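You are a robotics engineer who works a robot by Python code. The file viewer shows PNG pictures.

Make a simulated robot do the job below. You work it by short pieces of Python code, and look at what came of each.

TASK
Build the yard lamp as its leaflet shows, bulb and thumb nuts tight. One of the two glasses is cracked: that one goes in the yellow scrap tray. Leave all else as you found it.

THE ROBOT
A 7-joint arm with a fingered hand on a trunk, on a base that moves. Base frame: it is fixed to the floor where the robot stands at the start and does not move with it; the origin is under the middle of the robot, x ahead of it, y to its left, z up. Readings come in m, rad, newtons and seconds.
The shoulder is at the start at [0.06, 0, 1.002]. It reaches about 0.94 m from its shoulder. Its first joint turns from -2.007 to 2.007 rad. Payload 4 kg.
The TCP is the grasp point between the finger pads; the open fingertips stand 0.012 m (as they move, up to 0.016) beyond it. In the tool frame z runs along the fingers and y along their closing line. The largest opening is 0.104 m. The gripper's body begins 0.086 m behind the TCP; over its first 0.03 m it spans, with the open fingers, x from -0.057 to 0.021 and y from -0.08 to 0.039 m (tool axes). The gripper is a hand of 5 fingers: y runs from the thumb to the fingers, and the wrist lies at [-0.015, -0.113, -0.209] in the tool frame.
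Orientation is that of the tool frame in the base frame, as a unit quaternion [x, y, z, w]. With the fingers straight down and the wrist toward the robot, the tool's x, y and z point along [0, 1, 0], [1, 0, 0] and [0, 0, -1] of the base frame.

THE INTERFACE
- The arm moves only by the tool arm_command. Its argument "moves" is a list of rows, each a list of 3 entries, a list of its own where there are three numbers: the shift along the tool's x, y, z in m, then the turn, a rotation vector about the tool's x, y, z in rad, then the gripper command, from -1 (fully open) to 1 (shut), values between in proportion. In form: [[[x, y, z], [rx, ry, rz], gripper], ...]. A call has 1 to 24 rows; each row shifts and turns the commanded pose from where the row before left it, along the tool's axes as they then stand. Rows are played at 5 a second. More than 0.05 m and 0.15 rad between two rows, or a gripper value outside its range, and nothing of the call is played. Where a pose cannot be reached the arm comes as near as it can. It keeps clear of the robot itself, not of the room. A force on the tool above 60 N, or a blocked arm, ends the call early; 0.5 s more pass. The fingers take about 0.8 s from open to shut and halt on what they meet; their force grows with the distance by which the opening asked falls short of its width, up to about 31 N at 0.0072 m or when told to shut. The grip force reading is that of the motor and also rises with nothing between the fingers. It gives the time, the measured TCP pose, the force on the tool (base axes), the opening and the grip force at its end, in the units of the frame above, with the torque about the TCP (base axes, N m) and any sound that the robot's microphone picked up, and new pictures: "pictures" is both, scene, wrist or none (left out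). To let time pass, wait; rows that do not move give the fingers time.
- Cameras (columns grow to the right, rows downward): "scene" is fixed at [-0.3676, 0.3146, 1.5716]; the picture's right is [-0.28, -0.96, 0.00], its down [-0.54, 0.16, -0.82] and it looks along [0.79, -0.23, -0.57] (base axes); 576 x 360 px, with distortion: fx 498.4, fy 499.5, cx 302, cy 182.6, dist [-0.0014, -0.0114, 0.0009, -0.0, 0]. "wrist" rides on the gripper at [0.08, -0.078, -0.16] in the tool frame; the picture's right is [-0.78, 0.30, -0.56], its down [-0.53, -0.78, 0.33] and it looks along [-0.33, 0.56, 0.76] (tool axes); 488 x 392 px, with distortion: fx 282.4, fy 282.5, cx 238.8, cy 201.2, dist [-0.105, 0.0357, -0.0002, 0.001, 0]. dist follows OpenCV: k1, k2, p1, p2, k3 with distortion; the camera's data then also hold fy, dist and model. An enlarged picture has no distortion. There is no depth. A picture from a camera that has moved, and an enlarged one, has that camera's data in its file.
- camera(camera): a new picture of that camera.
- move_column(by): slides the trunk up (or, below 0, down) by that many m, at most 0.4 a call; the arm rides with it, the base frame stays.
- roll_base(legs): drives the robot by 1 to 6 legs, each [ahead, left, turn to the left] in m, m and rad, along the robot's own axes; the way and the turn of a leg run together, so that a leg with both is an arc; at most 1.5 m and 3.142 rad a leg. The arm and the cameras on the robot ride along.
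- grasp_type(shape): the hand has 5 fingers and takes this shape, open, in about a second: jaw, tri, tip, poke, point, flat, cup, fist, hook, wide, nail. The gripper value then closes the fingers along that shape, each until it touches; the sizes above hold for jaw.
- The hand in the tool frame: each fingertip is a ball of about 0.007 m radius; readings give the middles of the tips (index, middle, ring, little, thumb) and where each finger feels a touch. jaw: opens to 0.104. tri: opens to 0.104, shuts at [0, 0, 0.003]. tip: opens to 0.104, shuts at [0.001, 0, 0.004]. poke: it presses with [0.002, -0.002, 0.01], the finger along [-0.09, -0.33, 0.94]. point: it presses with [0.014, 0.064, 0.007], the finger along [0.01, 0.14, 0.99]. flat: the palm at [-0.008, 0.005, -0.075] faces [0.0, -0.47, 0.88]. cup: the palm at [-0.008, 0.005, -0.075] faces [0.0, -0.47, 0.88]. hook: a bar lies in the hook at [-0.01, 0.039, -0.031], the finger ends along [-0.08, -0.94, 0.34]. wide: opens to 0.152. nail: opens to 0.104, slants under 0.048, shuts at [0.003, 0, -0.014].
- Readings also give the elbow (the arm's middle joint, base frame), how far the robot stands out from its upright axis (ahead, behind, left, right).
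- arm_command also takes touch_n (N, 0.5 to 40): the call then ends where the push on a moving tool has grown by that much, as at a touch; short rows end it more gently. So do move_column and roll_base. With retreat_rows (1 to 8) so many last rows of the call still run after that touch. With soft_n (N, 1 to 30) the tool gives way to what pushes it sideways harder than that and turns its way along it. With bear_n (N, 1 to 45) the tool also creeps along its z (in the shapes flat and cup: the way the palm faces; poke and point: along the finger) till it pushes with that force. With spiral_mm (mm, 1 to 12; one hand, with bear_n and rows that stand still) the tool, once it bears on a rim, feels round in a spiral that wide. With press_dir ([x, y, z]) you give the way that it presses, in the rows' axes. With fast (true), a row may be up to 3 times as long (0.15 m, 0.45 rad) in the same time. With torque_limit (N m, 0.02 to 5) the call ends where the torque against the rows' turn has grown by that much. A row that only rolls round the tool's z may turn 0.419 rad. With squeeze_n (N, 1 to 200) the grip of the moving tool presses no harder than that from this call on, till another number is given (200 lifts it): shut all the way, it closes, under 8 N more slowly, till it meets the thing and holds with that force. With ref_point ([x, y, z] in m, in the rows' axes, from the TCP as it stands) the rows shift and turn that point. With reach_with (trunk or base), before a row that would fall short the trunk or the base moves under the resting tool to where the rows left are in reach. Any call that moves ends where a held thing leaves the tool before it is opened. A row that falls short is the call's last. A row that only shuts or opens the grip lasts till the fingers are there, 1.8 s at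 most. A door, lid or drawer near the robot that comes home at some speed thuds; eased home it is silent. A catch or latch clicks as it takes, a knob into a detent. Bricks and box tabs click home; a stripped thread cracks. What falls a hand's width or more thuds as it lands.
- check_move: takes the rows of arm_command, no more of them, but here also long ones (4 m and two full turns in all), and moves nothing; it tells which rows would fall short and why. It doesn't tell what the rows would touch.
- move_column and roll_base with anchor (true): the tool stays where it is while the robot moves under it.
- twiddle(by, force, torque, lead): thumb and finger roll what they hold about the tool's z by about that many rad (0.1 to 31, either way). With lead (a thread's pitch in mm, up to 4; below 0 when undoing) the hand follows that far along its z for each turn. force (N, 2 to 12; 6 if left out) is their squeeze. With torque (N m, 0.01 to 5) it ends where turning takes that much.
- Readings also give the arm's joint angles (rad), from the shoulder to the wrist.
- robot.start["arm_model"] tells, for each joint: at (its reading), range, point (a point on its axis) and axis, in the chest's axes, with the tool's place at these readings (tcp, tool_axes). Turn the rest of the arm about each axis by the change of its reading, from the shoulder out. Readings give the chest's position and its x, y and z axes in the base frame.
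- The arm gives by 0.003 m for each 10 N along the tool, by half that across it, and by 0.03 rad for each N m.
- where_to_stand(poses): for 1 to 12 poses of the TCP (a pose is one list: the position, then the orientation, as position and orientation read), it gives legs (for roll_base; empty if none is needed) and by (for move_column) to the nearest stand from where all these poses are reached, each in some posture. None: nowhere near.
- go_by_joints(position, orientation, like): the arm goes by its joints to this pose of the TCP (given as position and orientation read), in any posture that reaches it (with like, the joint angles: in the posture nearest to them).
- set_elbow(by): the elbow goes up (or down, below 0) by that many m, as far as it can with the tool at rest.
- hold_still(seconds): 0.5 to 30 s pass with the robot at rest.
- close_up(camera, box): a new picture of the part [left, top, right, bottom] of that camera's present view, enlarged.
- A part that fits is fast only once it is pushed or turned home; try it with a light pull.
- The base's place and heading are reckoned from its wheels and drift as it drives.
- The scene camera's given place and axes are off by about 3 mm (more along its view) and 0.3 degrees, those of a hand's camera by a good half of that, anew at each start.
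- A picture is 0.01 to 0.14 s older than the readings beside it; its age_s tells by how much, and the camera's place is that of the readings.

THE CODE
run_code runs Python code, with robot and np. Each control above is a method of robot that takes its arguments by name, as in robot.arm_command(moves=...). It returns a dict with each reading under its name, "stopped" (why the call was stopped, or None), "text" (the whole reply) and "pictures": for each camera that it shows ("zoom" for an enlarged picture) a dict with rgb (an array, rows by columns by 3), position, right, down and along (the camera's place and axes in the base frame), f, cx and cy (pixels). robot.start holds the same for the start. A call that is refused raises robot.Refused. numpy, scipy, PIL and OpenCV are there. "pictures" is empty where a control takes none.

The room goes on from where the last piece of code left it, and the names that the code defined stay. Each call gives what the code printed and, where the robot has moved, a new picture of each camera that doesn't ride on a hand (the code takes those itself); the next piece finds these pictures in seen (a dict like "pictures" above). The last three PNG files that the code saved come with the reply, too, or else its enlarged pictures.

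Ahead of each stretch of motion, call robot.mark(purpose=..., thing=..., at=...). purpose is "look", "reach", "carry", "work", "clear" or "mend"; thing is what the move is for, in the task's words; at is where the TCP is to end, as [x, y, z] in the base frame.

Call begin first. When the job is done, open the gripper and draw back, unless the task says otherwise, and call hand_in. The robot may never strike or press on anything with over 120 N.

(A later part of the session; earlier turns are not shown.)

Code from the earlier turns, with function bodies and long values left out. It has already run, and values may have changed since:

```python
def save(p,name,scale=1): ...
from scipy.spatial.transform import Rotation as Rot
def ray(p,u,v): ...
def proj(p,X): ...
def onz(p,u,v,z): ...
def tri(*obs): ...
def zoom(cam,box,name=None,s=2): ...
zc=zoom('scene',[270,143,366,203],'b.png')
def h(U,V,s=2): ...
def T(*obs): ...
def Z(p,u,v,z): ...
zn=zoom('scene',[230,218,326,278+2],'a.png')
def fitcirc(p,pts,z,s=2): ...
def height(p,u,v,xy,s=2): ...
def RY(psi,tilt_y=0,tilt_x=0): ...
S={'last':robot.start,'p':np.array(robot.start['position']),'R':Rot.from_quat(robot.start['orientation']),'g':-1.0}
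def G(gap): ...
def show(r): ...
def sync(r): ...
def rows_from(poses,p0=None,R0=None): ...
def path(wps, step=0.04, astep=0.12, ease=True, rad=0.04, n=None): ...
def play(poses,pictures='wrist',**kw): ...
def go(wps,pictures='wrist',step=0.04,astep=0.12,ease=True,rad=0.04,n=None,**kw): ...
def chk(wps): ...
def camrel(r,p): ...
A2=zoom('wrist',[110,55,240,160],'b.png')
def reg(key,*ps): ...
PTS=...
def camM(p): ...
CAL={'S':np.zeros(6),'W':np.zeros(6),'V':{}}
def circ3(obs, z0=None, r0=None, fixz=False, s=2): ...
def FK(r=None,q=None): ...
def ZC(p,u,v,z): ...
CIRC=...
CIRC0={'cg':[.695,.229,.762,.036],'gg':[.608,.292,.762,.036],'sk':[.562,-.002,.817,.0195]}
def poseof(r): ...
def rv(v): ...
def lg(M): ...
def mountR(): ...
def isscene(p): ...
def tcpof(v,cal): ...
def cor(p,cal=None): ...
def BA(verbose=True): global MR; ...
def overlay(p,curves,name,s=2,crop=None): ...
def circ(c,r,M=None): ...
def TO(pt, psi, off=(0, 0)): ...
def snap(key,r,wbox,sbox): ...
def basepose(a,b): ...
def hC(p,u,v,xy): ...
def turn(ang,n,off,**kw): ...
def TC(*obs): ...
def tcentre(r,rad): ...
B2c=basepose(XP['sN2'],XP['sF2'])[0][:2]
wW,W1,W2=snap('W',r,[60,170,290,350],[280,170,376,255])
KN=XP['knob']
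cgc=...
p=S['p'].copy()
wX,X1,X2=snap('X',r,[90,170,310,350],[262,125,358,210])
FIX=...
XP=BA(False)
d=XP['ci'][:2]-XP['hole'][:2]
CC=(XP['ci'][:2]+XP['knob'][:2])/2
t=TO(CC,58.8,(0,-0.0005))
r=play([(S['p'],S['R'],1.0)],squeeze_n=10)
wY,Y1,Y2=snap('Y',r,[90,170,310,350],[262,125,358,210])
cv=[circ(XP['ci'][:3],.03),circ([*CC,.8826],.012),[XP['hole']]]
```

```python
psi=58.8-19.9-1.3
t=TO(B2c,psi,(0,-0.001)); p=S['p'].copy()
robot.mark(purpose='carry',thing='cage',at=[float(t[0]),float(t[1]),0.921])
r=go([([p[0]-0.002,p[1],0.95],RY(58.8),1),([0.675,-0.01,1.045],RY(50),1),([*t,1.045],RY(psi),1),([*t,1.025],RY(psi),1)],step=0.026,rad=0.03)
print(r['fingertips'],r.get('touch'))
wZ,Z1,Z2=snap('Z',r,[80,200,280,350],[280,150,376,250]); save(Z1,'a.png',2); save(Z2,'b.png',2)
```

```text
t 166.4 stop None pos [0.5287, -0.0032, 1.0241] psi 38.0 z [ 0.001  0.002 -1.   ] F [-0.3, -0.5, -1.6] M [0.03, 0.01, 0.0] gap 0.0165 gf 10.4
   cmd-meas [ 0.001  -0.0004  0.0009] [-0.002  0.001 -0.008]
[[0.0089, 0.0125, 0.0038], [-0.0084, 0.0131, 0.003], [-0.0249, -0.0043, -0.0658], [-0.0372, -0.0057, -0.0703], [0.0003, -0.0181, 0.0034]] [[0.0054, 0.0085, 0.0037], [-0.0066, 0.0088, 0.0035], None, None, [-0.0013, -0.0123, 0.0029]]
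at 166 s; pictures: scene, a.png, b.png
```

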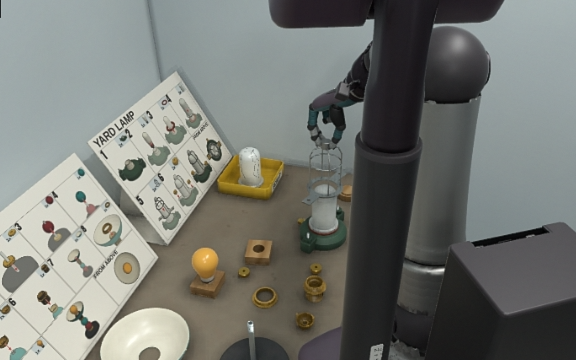

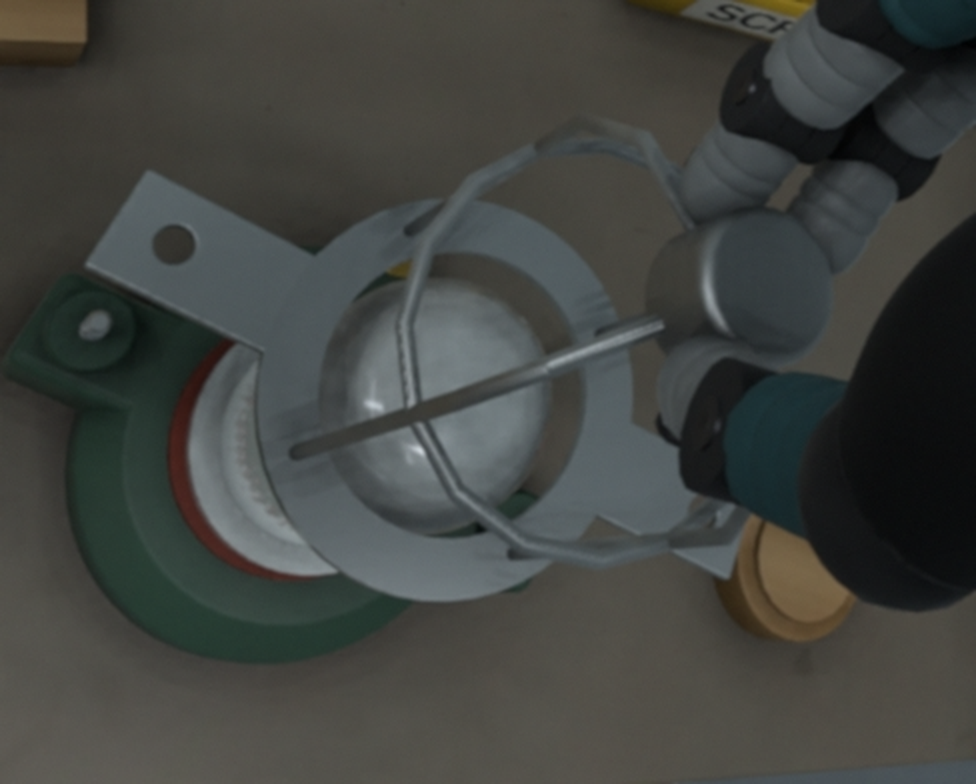

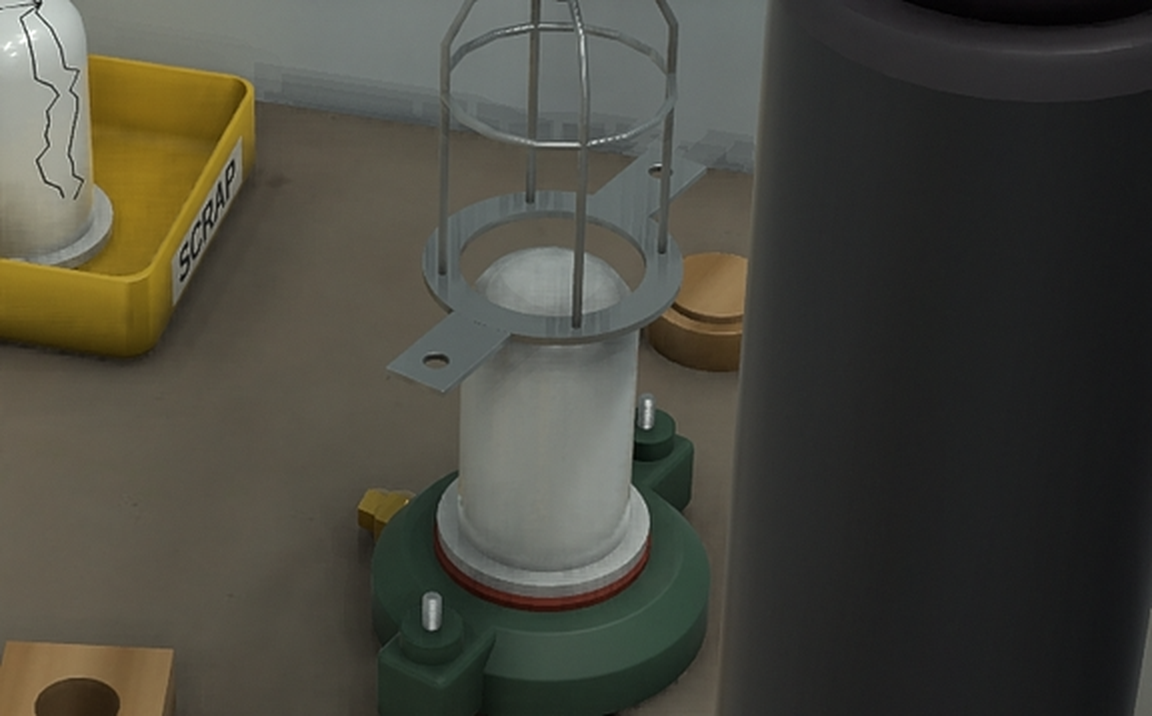

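```python
PTS['sN2']+=[(Z1,97,321),(Z2,431,599)]
PTS['hz']=[(Z1,174,245),(Z2,436,359)]; PTS['tzL']=[(Z1,149,170),(Z2,387,367)]; PTS['tzR']=[(Z1,85,265),(Z2,442,390)]; PTS['tzF']=[(Z1,727,577),(Z2,706,168)]
CIRC['cz']=[(Z1,[(450,251),(370,283),(325,350),(320,410),(360,495),(450,537),(540,497),(584,400),(550,300)]),(Z2,[(461,262),(490,225),(553,211),(615,225),(645,264),(615,303),(553,316),(490,301)])]
CIRC0['cz']=[.529,-.004,.905,.03]
CIRC['gw']=[(Z1,[(232,345),(200,390),(190,455),(215,525),(270,567),(325,574)]),(Z2,[(459,478),(436,520),(465,566),(545,587),(620,567),(650,523),(633,486)]),(W2,[(438,396),(413,440),(445,494),(538,522),(628,494),(662,445),(642,405)])]
CIRC0['gw']=[.529,-.004,.80,.0357]
XP=BA(False); print('ring',XP['cz'],'glass',XP['gw'],'hole',XP['hz'],XP['tzL'],XP['tzR'],XP['tzF'],CAL['V']['Z'],tcpof('Z',CAL)[0])
print(basepose(XP['sN2'],XP['sF2'])); d=XP['cz'][:2]-XP['hz'][:2]; print(np.degrees(np.arctan2(d[1],d[0])),np.linalg.norm(d)); d=XP['tzF']-XP['tzR']; print(np.degrees(np.arctan2(d[1],d[0])),d)
P,M=tcpof('Z',CAL); print('knob',onz(cor(Z1),*h(765,285),P[2]+0.0015))
```

```text
ring [ 0.5278 -0.0043  0.9071  0.0295] glass [ 0.5308 -0.0047  0.7987  0.0359] hole [0.4869 0.0471 0.9081] [0.4882 0.0629 0.9075] [0.4711 0.0497 0.908 ] [ 0.5683 -0.0717  0.9053] [ 0.      0.0003  0.0011 -0.0008  0.0009 -0.0009] [ 0.5287 -0.0029  1.0252]
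(array([ 0.5289, -0.0041,  0.8106]), np.float64(-51.10368812849911), np.float64(0.13351562725646662))
-51.426233971308854 0.06564278459846912
-51.324139060736165 [ 0.0972 -0.1214 -0.0027]
knob [ 0.5287 -0.0045  1.0267]
at 166 s; pictures: none, as the robot has not moved
```

```python
p=S['p']+[0.0016,0,0]; psi+=0.3
r=go([([p[0],p[1],1.018],RY(psi),1),([p[0],p[1],0.935],RY(psi),1)],step=0.005,rad=0.001,ease=False,touch_n=3)
print(r['fingertips'],r.get('touch'))
wa,a1,a2=snap('a',r,[80,200,280,350],[285,195,365,255]); save(a1,'a.png',2); save(a2,'b.png',2)
```

```text
t 170.7 stop None pos [0.5299, -0.0028, 0.9363] psi 38.0 z [ 0.  0. -1.] F [-0.1, 0.8, -1.2] M [-0.03, -0.01, 0.01] gap 0.0165 gf 10.3
   cmd-meas [ 0.0014 -0.0008 -0.0013] [ 0.     0.    -0.003]
[[0.0093, 0.0122, 0.0039], [-0.0084, 0.0131, 0.003], [-0.0249, -0.0043, -0.0658], [-0.0372, -0.0057, -0.0703], [0.0003, -0.0181, 0.0034]] [[0.006, 0.0087, 0.0042], [-0.007, 0.0093, 0.0038], None, None, [-0.0009, -0.0125, 0.0027]]
at 171 s; pictures: scene, a.png, b.png
```

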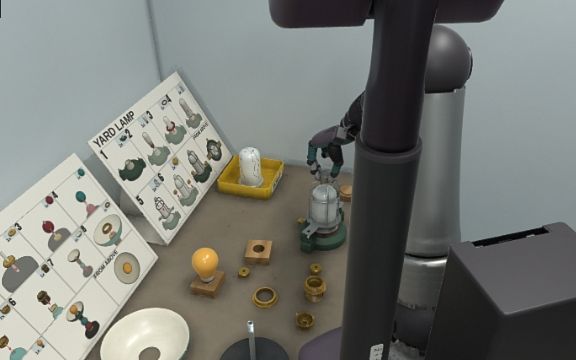

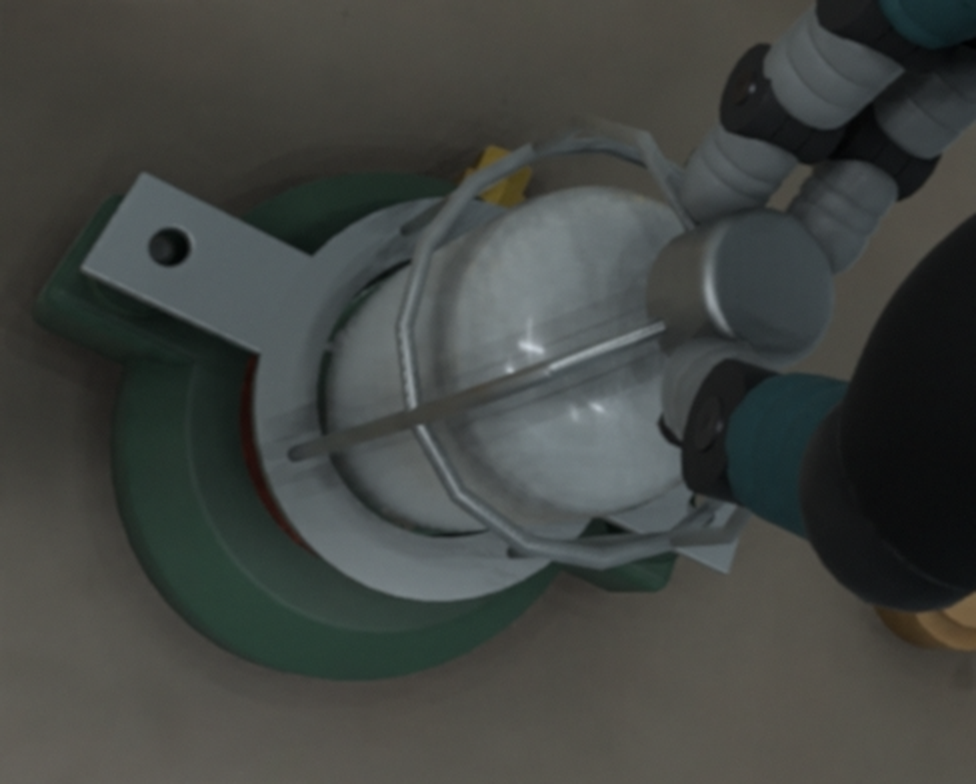

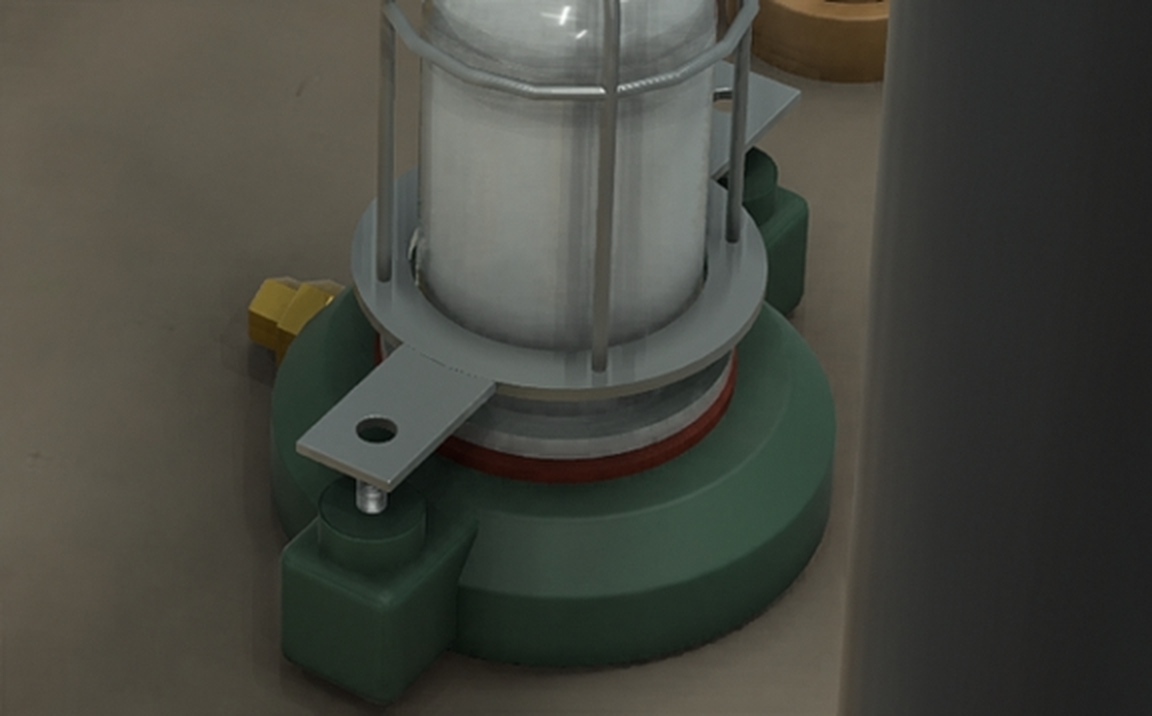

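```python
a3=zoom('wrist',[92,228,142,268]); reg('a',a3)
PTS['ha']=[(a1,170,247),(a2,377,429)]; PTS['taR']=[(a1,81,268),(a2,386,486)]; PTS['taF']=[(a1,727,573),(a2,800,91)]; PTS['taL']=[(a1,144,172),(a2,296,445)]
CIRC['gs']+=[]
XP=BA(False); print(XP['ha'],XP['sN2'],XP['taR'],XP['taF'],CAL['V']['a'])
d=XP['taF']-XP['taR']; print(np.degrees(np.arctan2(d[1],d[0])),d)
sN=XP['sN2']; sF=XP['sF2']
cv=[circ(sN,.003),circ([*sN[:2],XP['ha'][2]],.003),circ([*sN[:2],0.7995],.003),circ([*sF[:2],XP['ha'][2]-0.002],.003)]
overlay(a3,cv,'a.png'); overlay(a2,cv,'b.png')
```

```text
[0.4876 0.0468 0.8187] [0.487  0.0479 0.8117] [0.472  0.0495 0.8175] [ 0.5705 -0.0711  0.8162] [ 0.0003 -0.0001  0.0002 -0.0004  0.0001 -0.0005]
-50.786040995162544 [ 0.0984 -0.1206 -0.0013]
at 171 s; pictures: a.png, b.png
```

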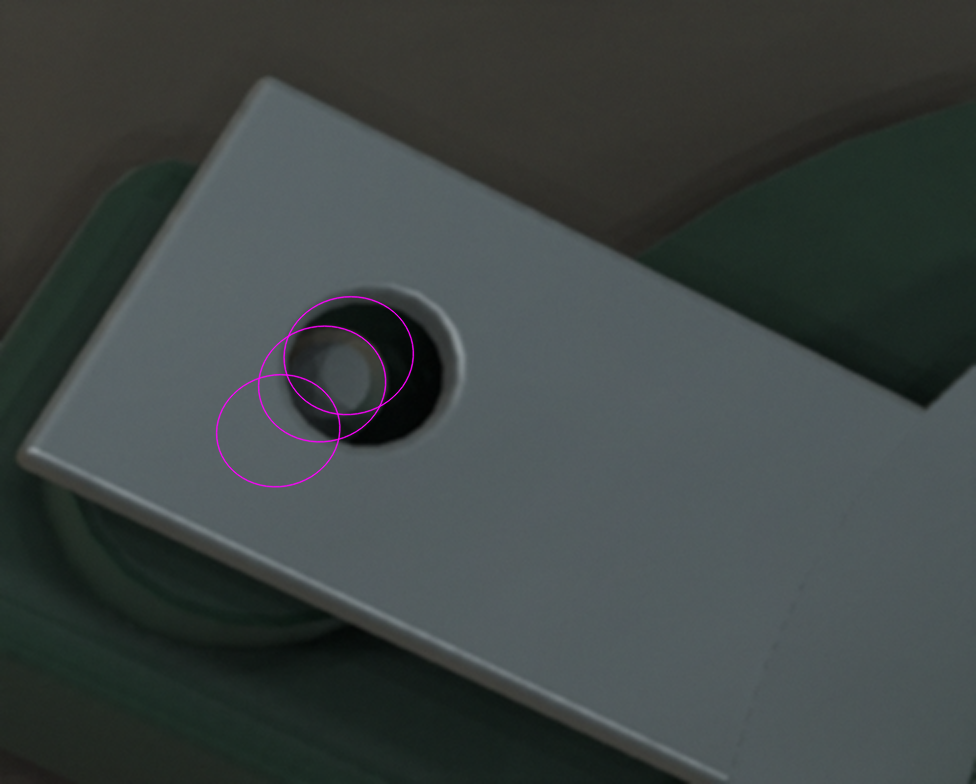

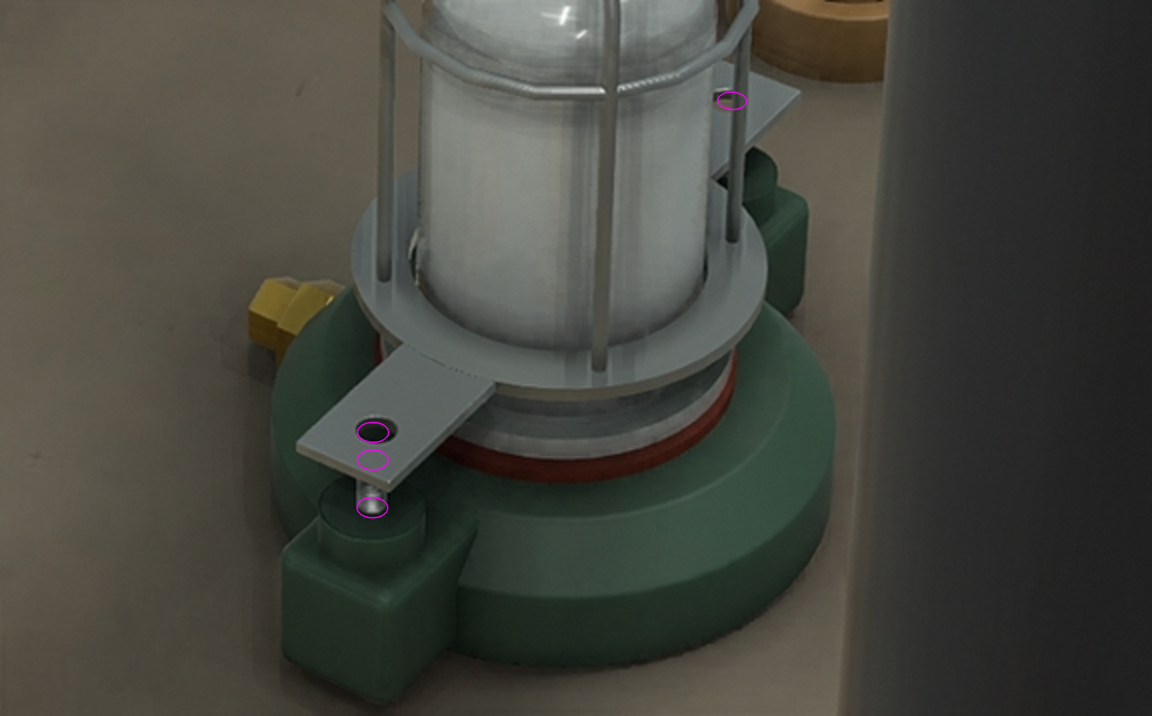

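```python
p=S['p']+[-0.0004,0.0002,0]; psi-=0.3
r=go([([p[0],p[1],0.932],RY(psi),1),([p[0],p[1],0.913],RY(psi),1)],step=0.003,rad=0.001,ease=False,touch_n=2.5)
print(r['fingertips'],r.get('touch'))
wb,b1,b2=snap('b',r,[80,200,280,350],[285,195,365,255]); save(b1,'a.png',2); save(b2,'b.png',2)
```

```text
t 171.9 stop stopped in row 3: the force on the tool changed by as much as was asked; the commanded pose now lies on the row's line, as far along as the tool got pos [0.5295, -0.004, 0.9339] psi 38.0 z [ 0.001  0.002 -1.   ] F [0.1, 0.2, -1.2] M [0.02, -0.04, 0.02] gap 0.0165 gf 9.9
   cmd-meas [0. 0. 0.] [0. 0. 0.]
[[0.0093, 0.0122, 0.0039], [-0.009, 0.0134, 0.0045], [-0.0249, -0.0043, -0.0658], [-0.0372, -0.0057, -0.0703], [0.0003, -0.0181, 0.0034]] [[0.0058, 0.009, 0.0042], [-0.0071, 0.0092, 0.0045], None, None, [-0.0009, -0.0117, 0.0029]]
at 172 s; pictures: scene, a.png, b.png
```

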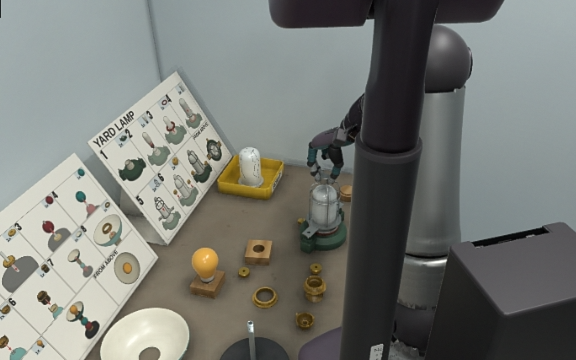

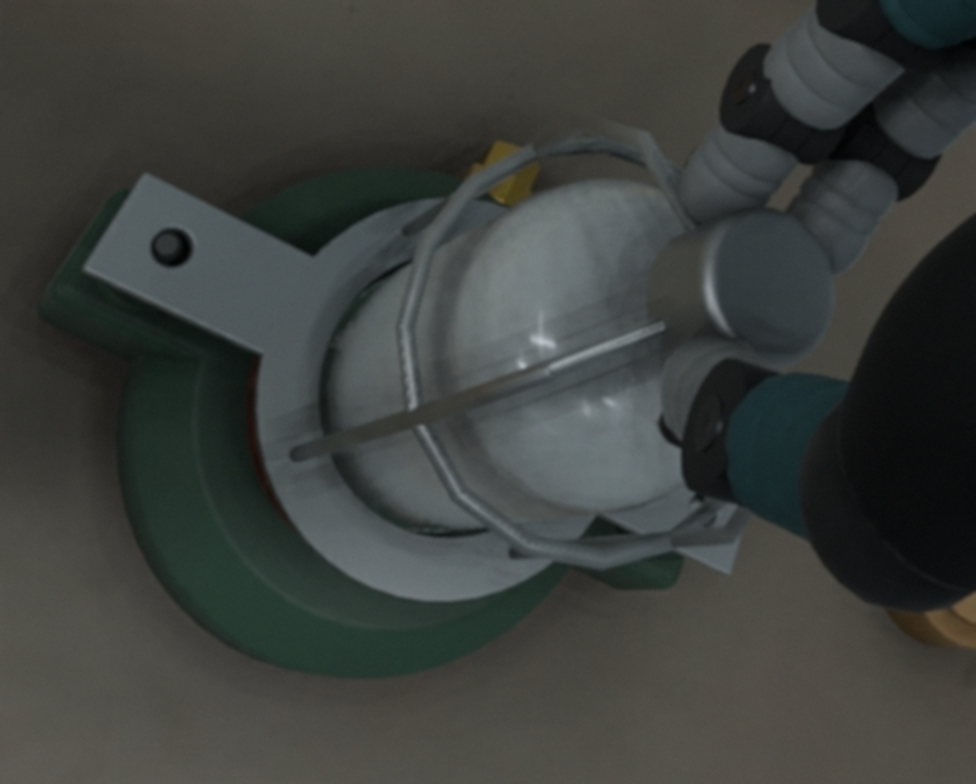

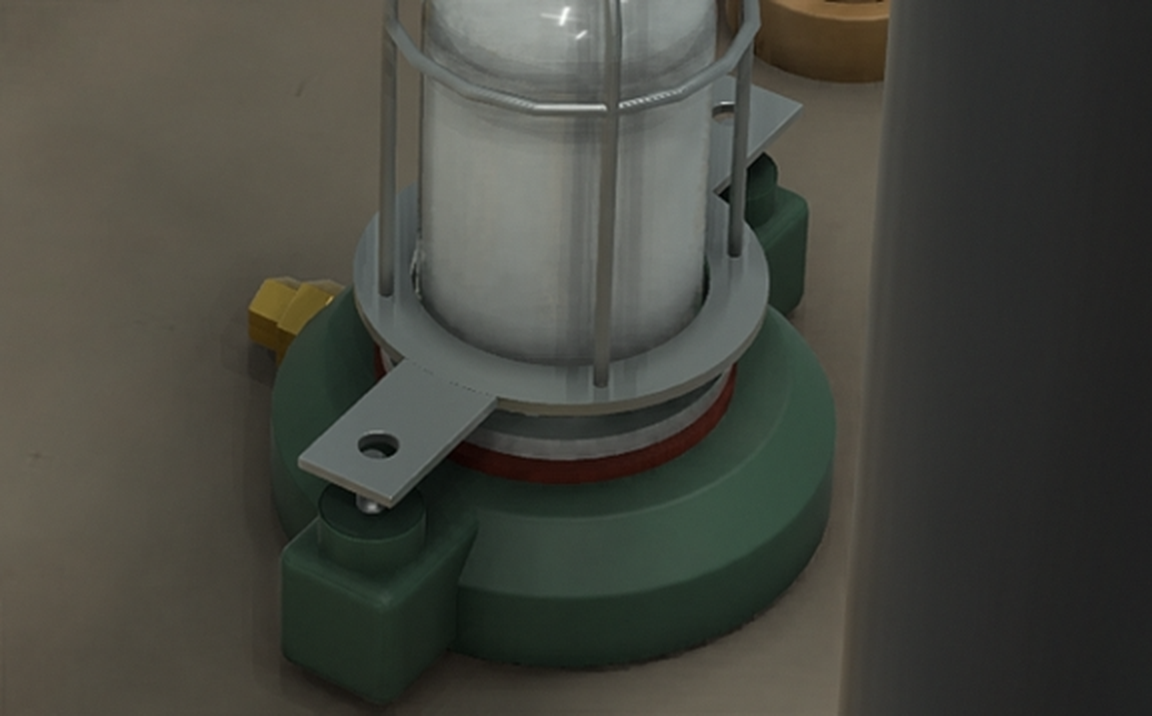

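```python
b3=zoom('wrist',[92,228,142,268]); reg('b',b3)
b4=zoom('wrist',[200,280,245,320]); reg('b',b4)
b5=zoom('scene',[322,197,352,217]); reg('S',b5)
PTS['hb']=[(b1,172,247),(b2,379,445)]; PTS['tbR']=[(b1,83,269),(b2,390,502)]; PTS['tbF']=[(b1,729,574),(b2,803,107)]; PTS['tbL']=[(b1,146,173),(b2,298,460)]
XP=BA(False); print(XP['hb'],XP['sN2'],XP['tbR'],XP['tbF'],XP['sF2'],CAL['V']['b'])
d=XP['tbF']-XP['tbR']; print(np.degrees(np.arctan2(d[1],d[0])),d)
sN=XP['sN2']; sF=XP['sF2']
cv=[circ(sN,.003),circ([*sN[:2],XP['hb'][2]],.004),circ([*sF[:2],XP['hb'][2]-0.002],.004),circ(sF,.003)]
overlay(b3,cv,'a.png'); overlay(b4,cv,'b.png'); overlay(b5,cv,'c.png')
```

```text
[0.488  0.0463 0.8142] [0.487  0.0478 0.8117] [0.4723 0.0487 0.8132] [ 0.5723 -0.0729  0.8103] [ 0.5708 -0.056   0.8095] [ 0.0002  0.0005 -0.     -0.0014 -0.0002 -0.0002]
-50.55489360086989 [ 0.1001 -0.1216 -0.0029]
at 172 s; pictures: a.png, b.png, c.png
```

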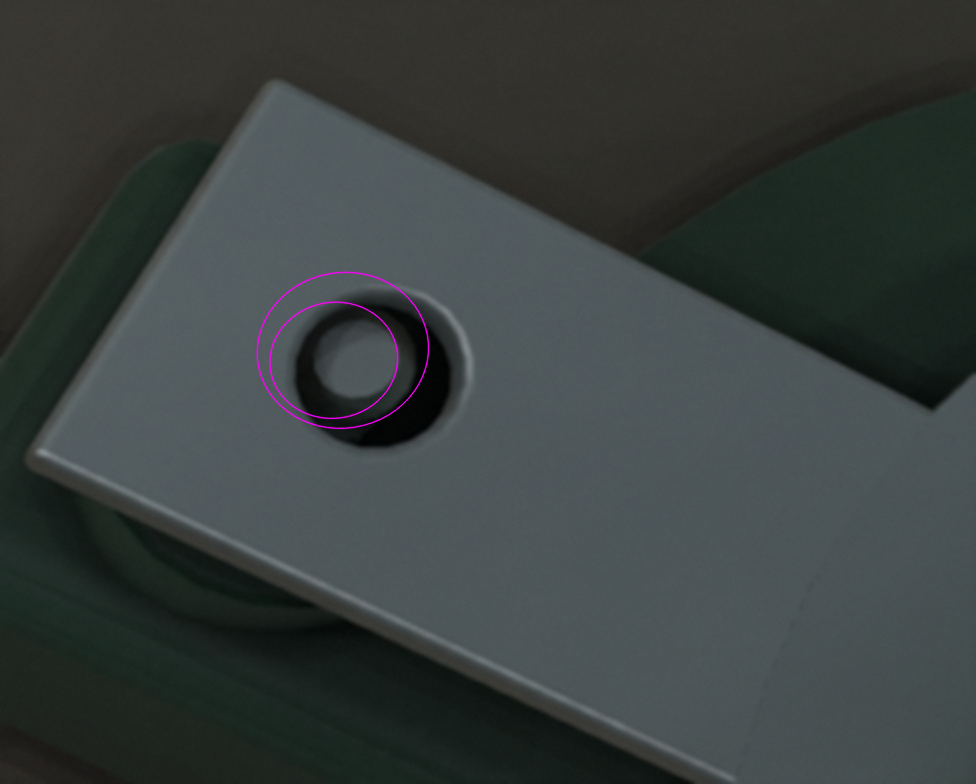

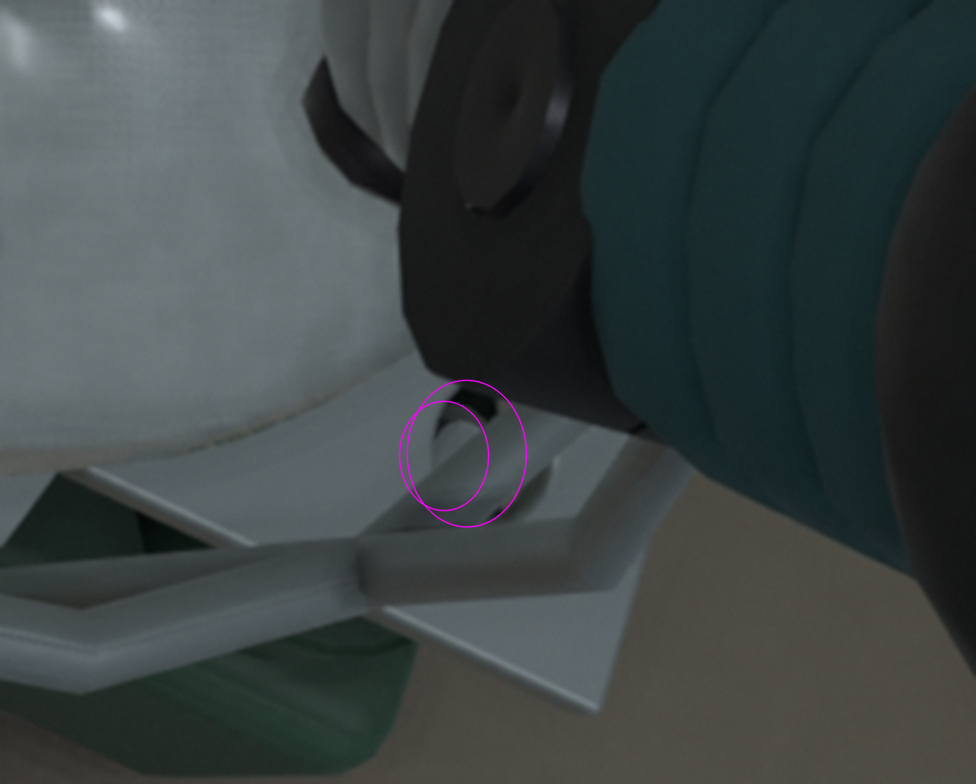

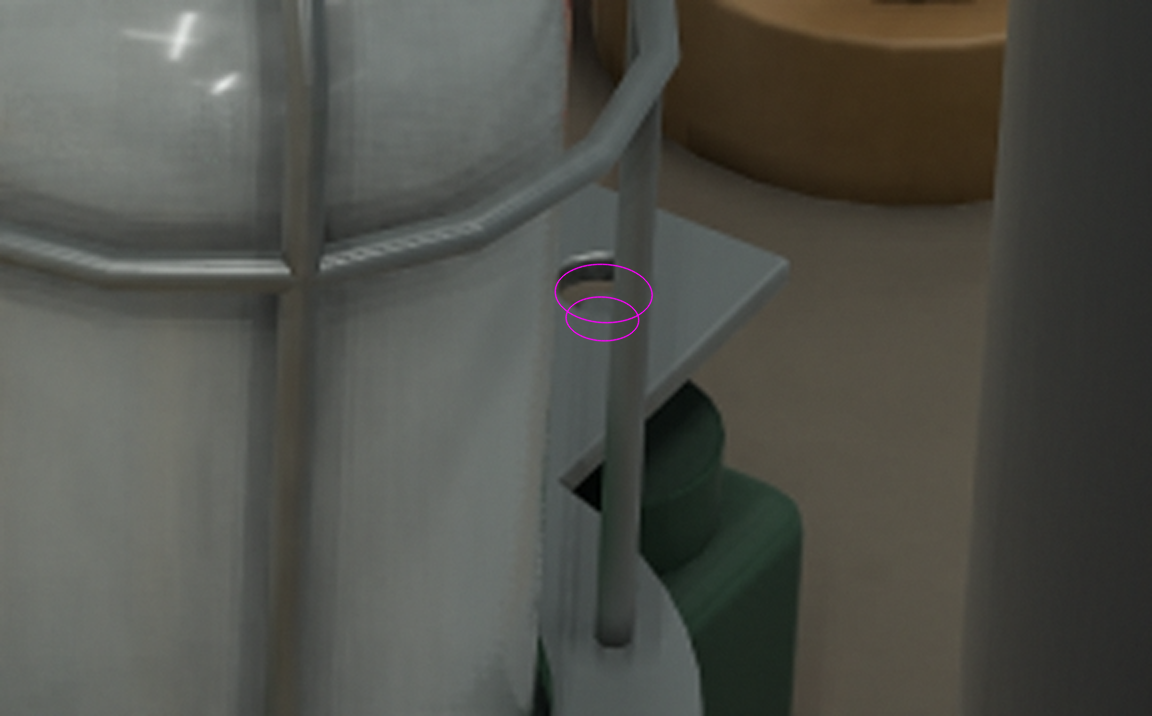

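```python
p=S['p']+[-0.0006,0.0010,0]; R1_=S['R']*Rot.from_rotvec([0,0,np.radians(0.5)])
poses=[(p,R1_,1),(p,R1_,1)]+[(p+[0,0,-0.0028*k],R1_,1) for k in range(1,8)]
r=play(poses,touch_n=3)
print(r['fingertips'],r.get('touch'))
wc,c1,c2=snap('c',r,[80,200,280,350],[285,195,365,255]); save(c1,'a.png',2); save(c2,'b.png',2)
```

```text
t 174.1 stop stopped in row 9: the force on the tool changed by as much as was asked; the commanded pose now lies on the row's line, as far along as the tool got pos [0.5286, -0.0037, 0.9217] psi 37.5 z [ 0.  0. -1.] F [-0.4, 0.5, 0.0] M [-0.01, 0.01, -0.02] gap 0.0166 gf 9.4
   cmd-meas [0. 0. 0.] [0. 0. 0.]
[[0.0093, 0.0122, 0.0039], [-0.0092, 0.0142, 0.0026], [-0.0249, -0.0043, -0.0658], [-0.0372, -0.0057, -0.0703], [0.0003, -0.0181, 0.0034]] [[0.0056, 0.0086, 0.0041], [-0.0074, 0.0088, 0.0031], None, None, [-0.0006, -0.0118, 0.003]]
at 174 s; pictures: scene, a.png, b.png
```

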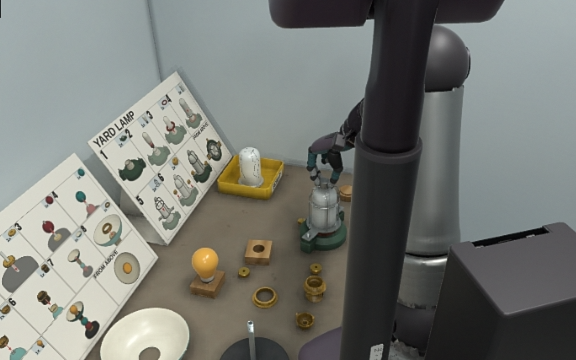

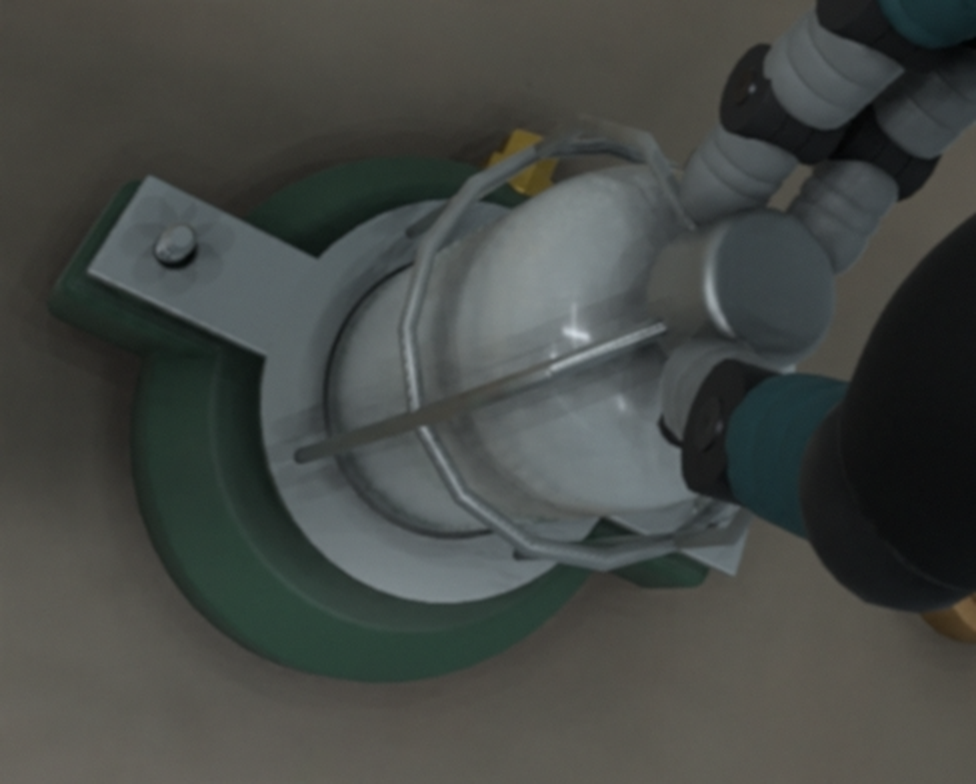

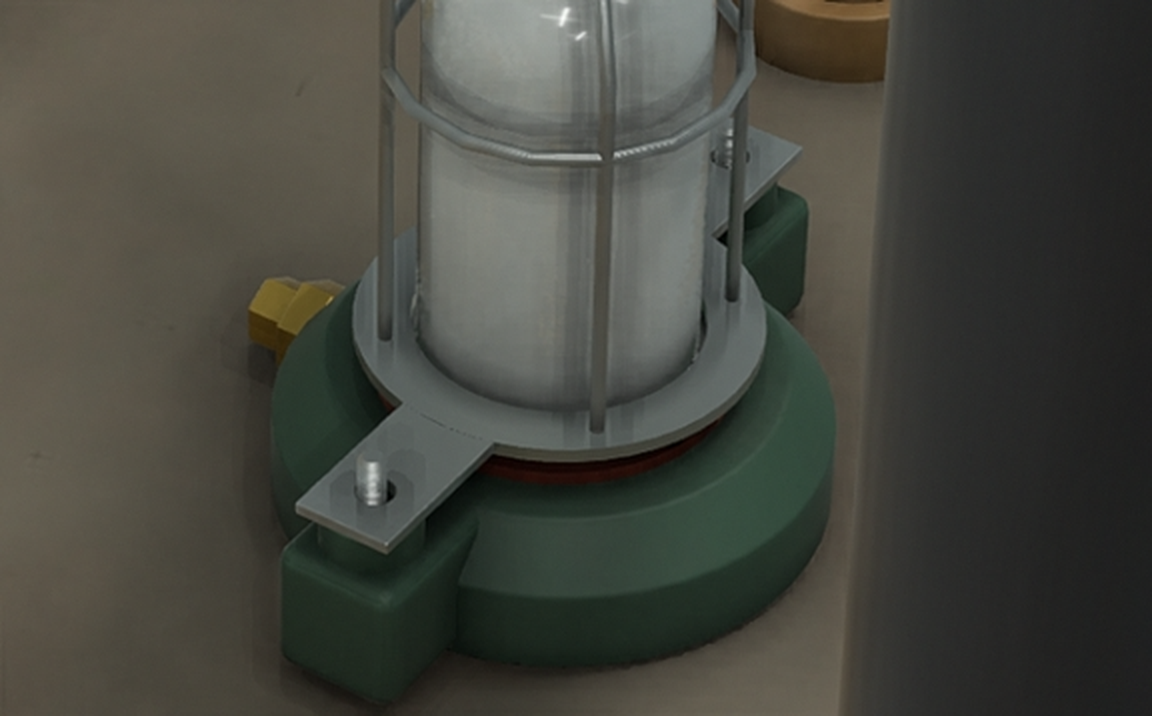

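```python
N1=XP['nut1']; print(N1); N2=ZC(zn,1016,567,N1[2]); print(N2)
p=S['p'].copy()
robot.mark(purpose='clear',thing='cage',at=[float(p[0]),float(p[1]),0.95])
r=play([(S['p'],S['R'],G(0.045))],pictures=None)
robot.mark(purpose='reach',thing='thumb nut',at=[float(N1[0]),float(N1[1]),0.7735])
r=go([([p[0],p[1],0.955],RY(38),G(0.05)),([0.485,0.11,0.95],RY(42),G(0.05)),([N1[0],N1[1],0.88],RY(45),G(0.05)),([N1[0],N1[1],0.812],RY(45),G(0.05))],step=0.035,rad=0.03,pictures=None)
r=robot.grasp_type(shape='tip'); S['g']=-1; show(r); print(r['fingertips'])
wd,d1,d2=snap('d',r,[130,190,290,330],[195,225,291,295]); save(d1,'a.png',2); save(d2,'b.png',2)
d3=zoom('scene',[285,180,365,255],'c.png'); reg('S',d3)
```

```text
[0.4465 0.2097 0.7745]
[0.4127 0.0514 0.7745]
t 175.4 stop None pos [0.5285, -0.0037, 0.9218] psi 37.5 z [ 0.  0. -1.] F [0.4, 0.5, -0.2] M [-0.02, 0.04, -0.01] gap 0.0455 gf 0.1
   cmd-meas [ 0.0001  0.     -0.0001] [0. 0. 0.]
t 178.5 stop None pos [0.448, 0.2103, 0.8118] psi 44.7 z [-0.005 -0.002 -1.   ] F [0.1, 1.0, 0.4] M [-0.01, -0.02, -0.01] gap 0.0494 gf 0.1
   cmd-meas [-0.0015 -0.0006  0.0002] [ 0.002 -0.005  0.005]
t 179.4 stop None pos [0.4484, 0.2103, 0.8118] psi 44.7 z [-0.005 -0.002 -1.   ] F [0.2, 0.0, 0.3] M [0.0, 0.01, 0.0] gap 0.0954 gf 0.1
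[[-0.0003, 0.0548, 0.0041], [-0.0085, -0.0039, -0.0429], [-0.0249, -0.0071, -0.0551], [-0.036, -0.0078, -0.0625], [0.0003, -0.0591, 0.0028]]
at 181 s; pictures: scene, a.png, b.png, c.png
```

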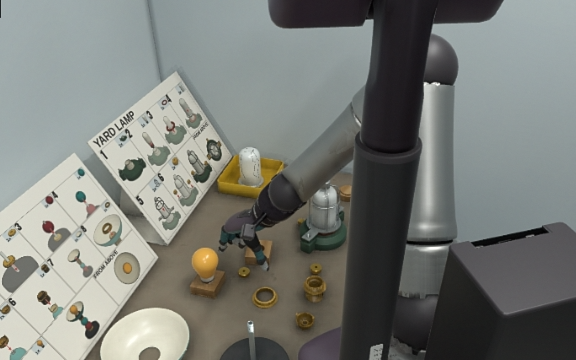

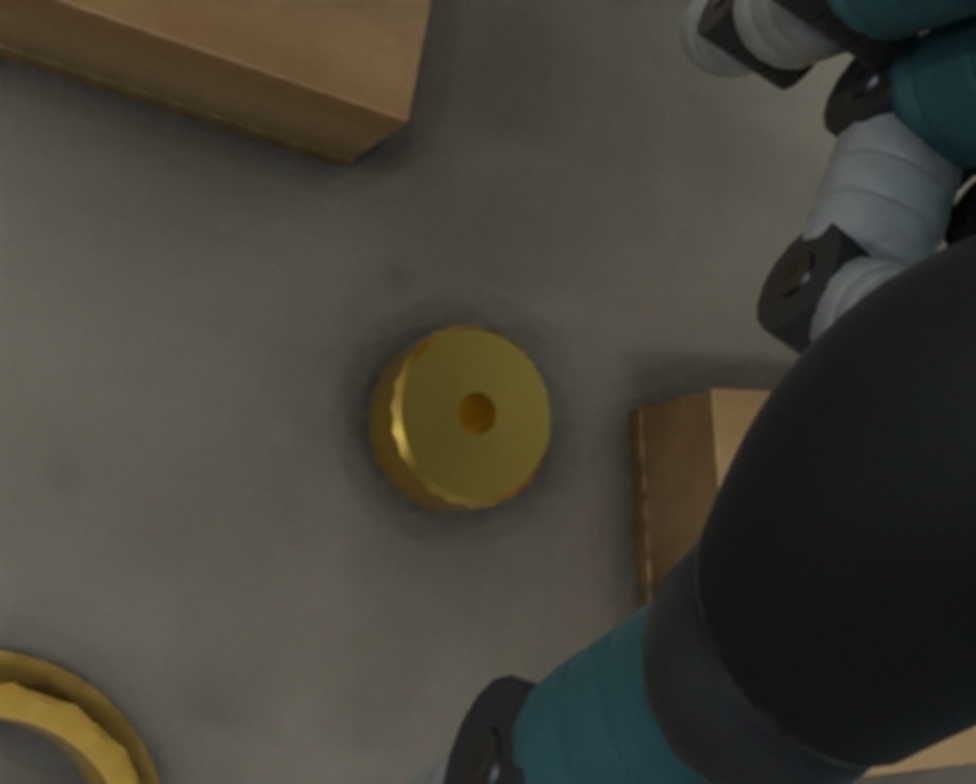

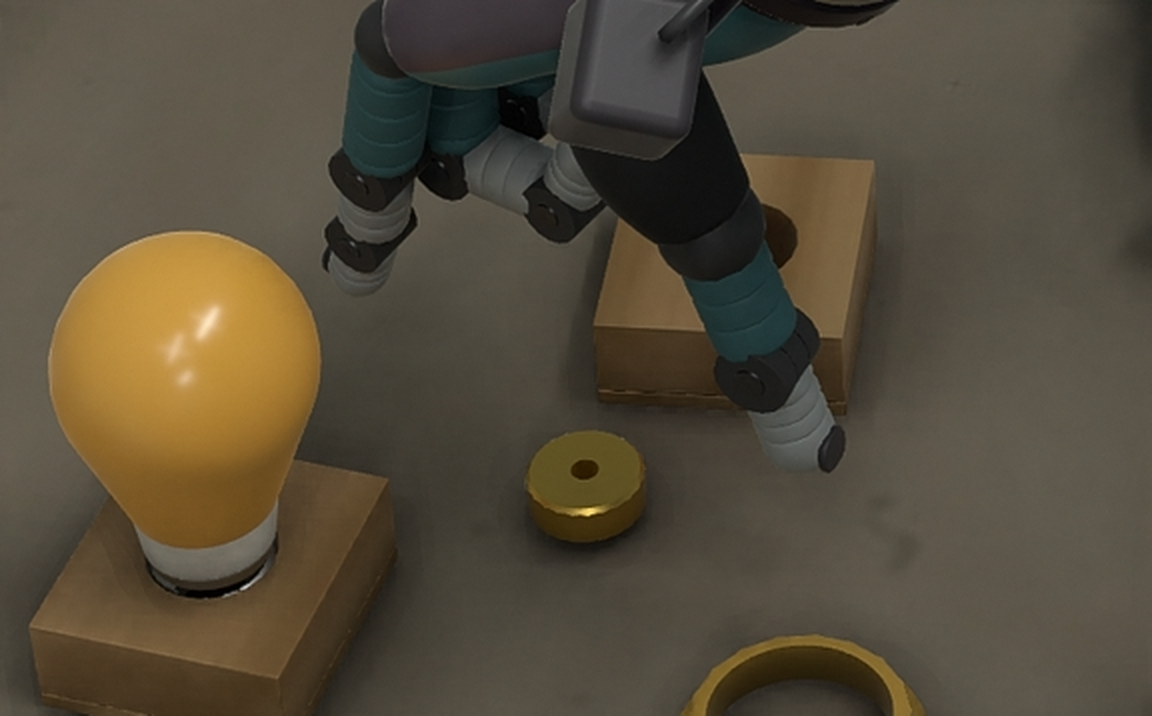

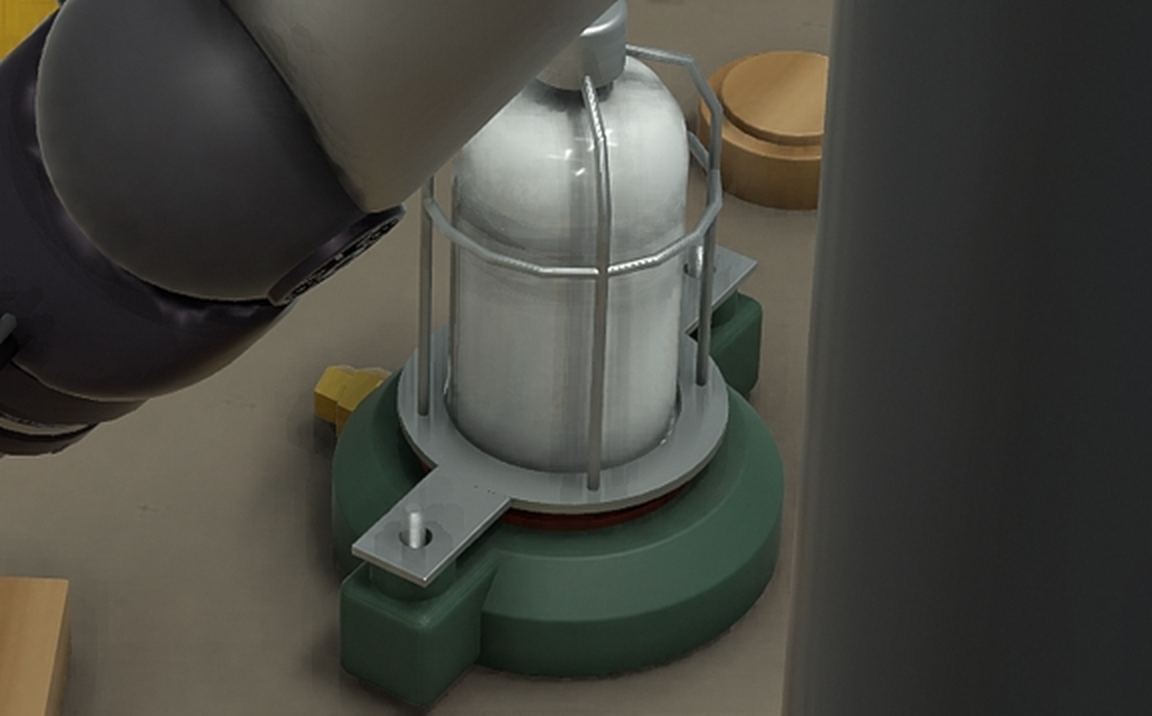

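```python
PTS['nut1']+=[(d1,477,413),(d2,584,469)]; PTS['bk1']+=[(d1,711,389),(d2,594,325)]
PTS['ob']=[(d1,407,121),(d2,389,479)]; PTS['obb']=[(d1,349,163),(d2,398,552)]
FIX+=[(d2,358,270,'d',r['fingertips'][0],.0012),(d2,800,441,'d',r['fingertips'][4],.0012)]
XP=BA(False); N1=XP['nut1']; print(N1,XP['ob'],XP['obb'],CAL['V']['d'],tcpof('d',CAL)[0])
cv=[circ(N1,.012),circ(N1-[0,0,.012],.0125),circ(N1,.0028)]
overlay(d1,cv,'a.png'); overlay(d2,cv,'b.png')
```

```text
[0.4465 0.2095 0.7747] [0.4457 0.2515 0.7841] [0.4465 0.2516 0.7615] [-0.0001  0.0006  0.0004  0.0004 -0.0012  0.0013] [0.4483 0.2109 0.8122]
at 181 s; pictures: a.png, b.png
```

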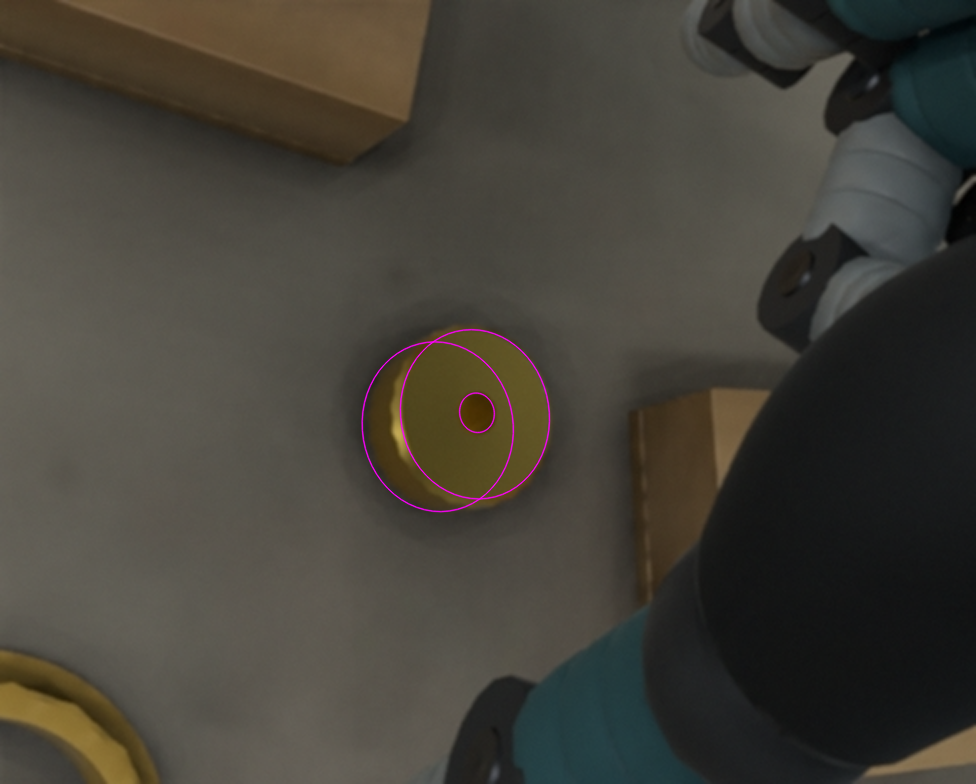

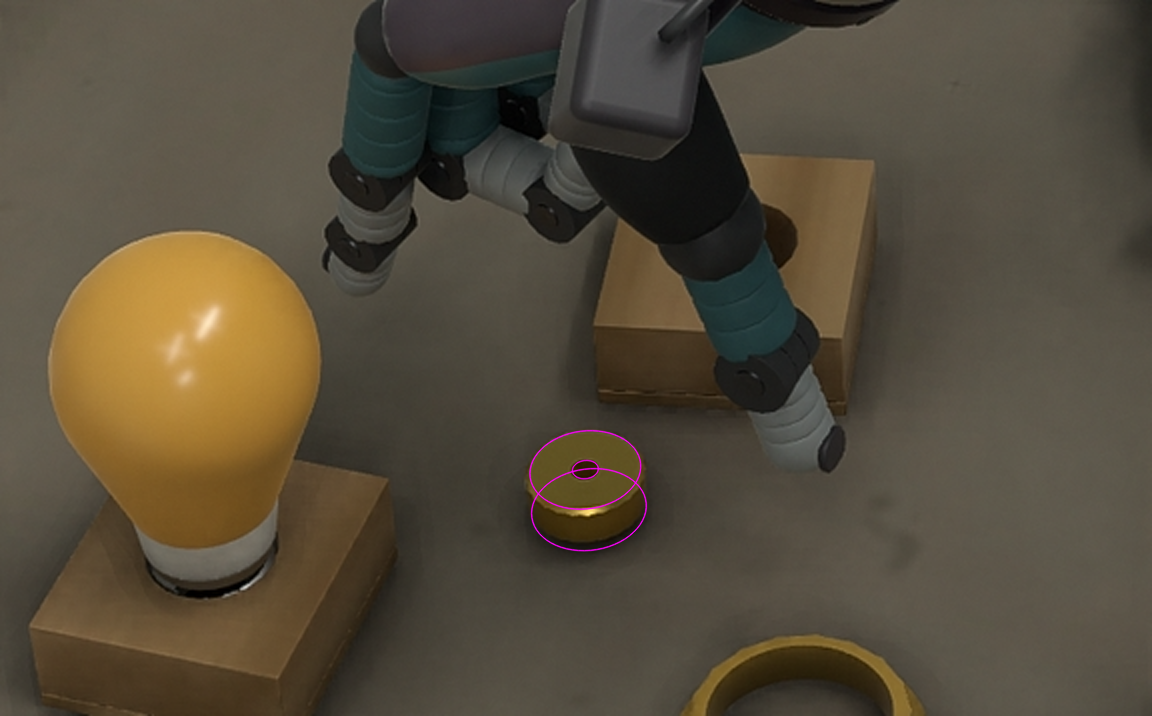

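```python
S['p']=tcpof('d',CAL)[0]; S['R']=Rot.from_matrix(tcpof('d',CAL)[1])
t=TO(N1,45,(0.0006,-0.0012))
r=go([([*t,0.795],RY(45),G(0.045)),([*t,0.7738],RY(45),G(0.038))],step=0.008,rad=0.002); print(r['fingertips'],r.get('touch'))
we,e1,e2=snap('e',r,[160,200,290,310],[215,240,275,290])
PTS['nut1']+=[]
P,M=tcpof('e',CAL); print(P, M.T@(N1-P))
cv=[circ(N1,.012),circ(N1,.0028)]
overlay(e1,cv,'a.png'); overlay(e2,cv,'b.png')
```

```text
t 184.7 stop None pos [0.4468, 0.2094, 0.7734] psi 44.8 z [ 0.008  0.003 -1.   ] F [-0.3, 0.2, -0.6] M [0.01, -0.01, 0.02] gap 0.0351 gf 0.1
   cmd-meas [0.001  0.0005 0.0004] [-0.003  0.008  0.003]
[[0.001, 0.0203, 0.0027], [-0.0092, -0.0036, -0.048], [-0.0252, -0.0069, -0.056], [-0.036, -0.0078, -0.0625], [-0.0006, -0.0237, 0.0018]] None
[0.4472 0.2104 0.7738] [-0.0002 -0.0012 -0.0009]
at 185 s; pictures: scene, a.png, b.png
```

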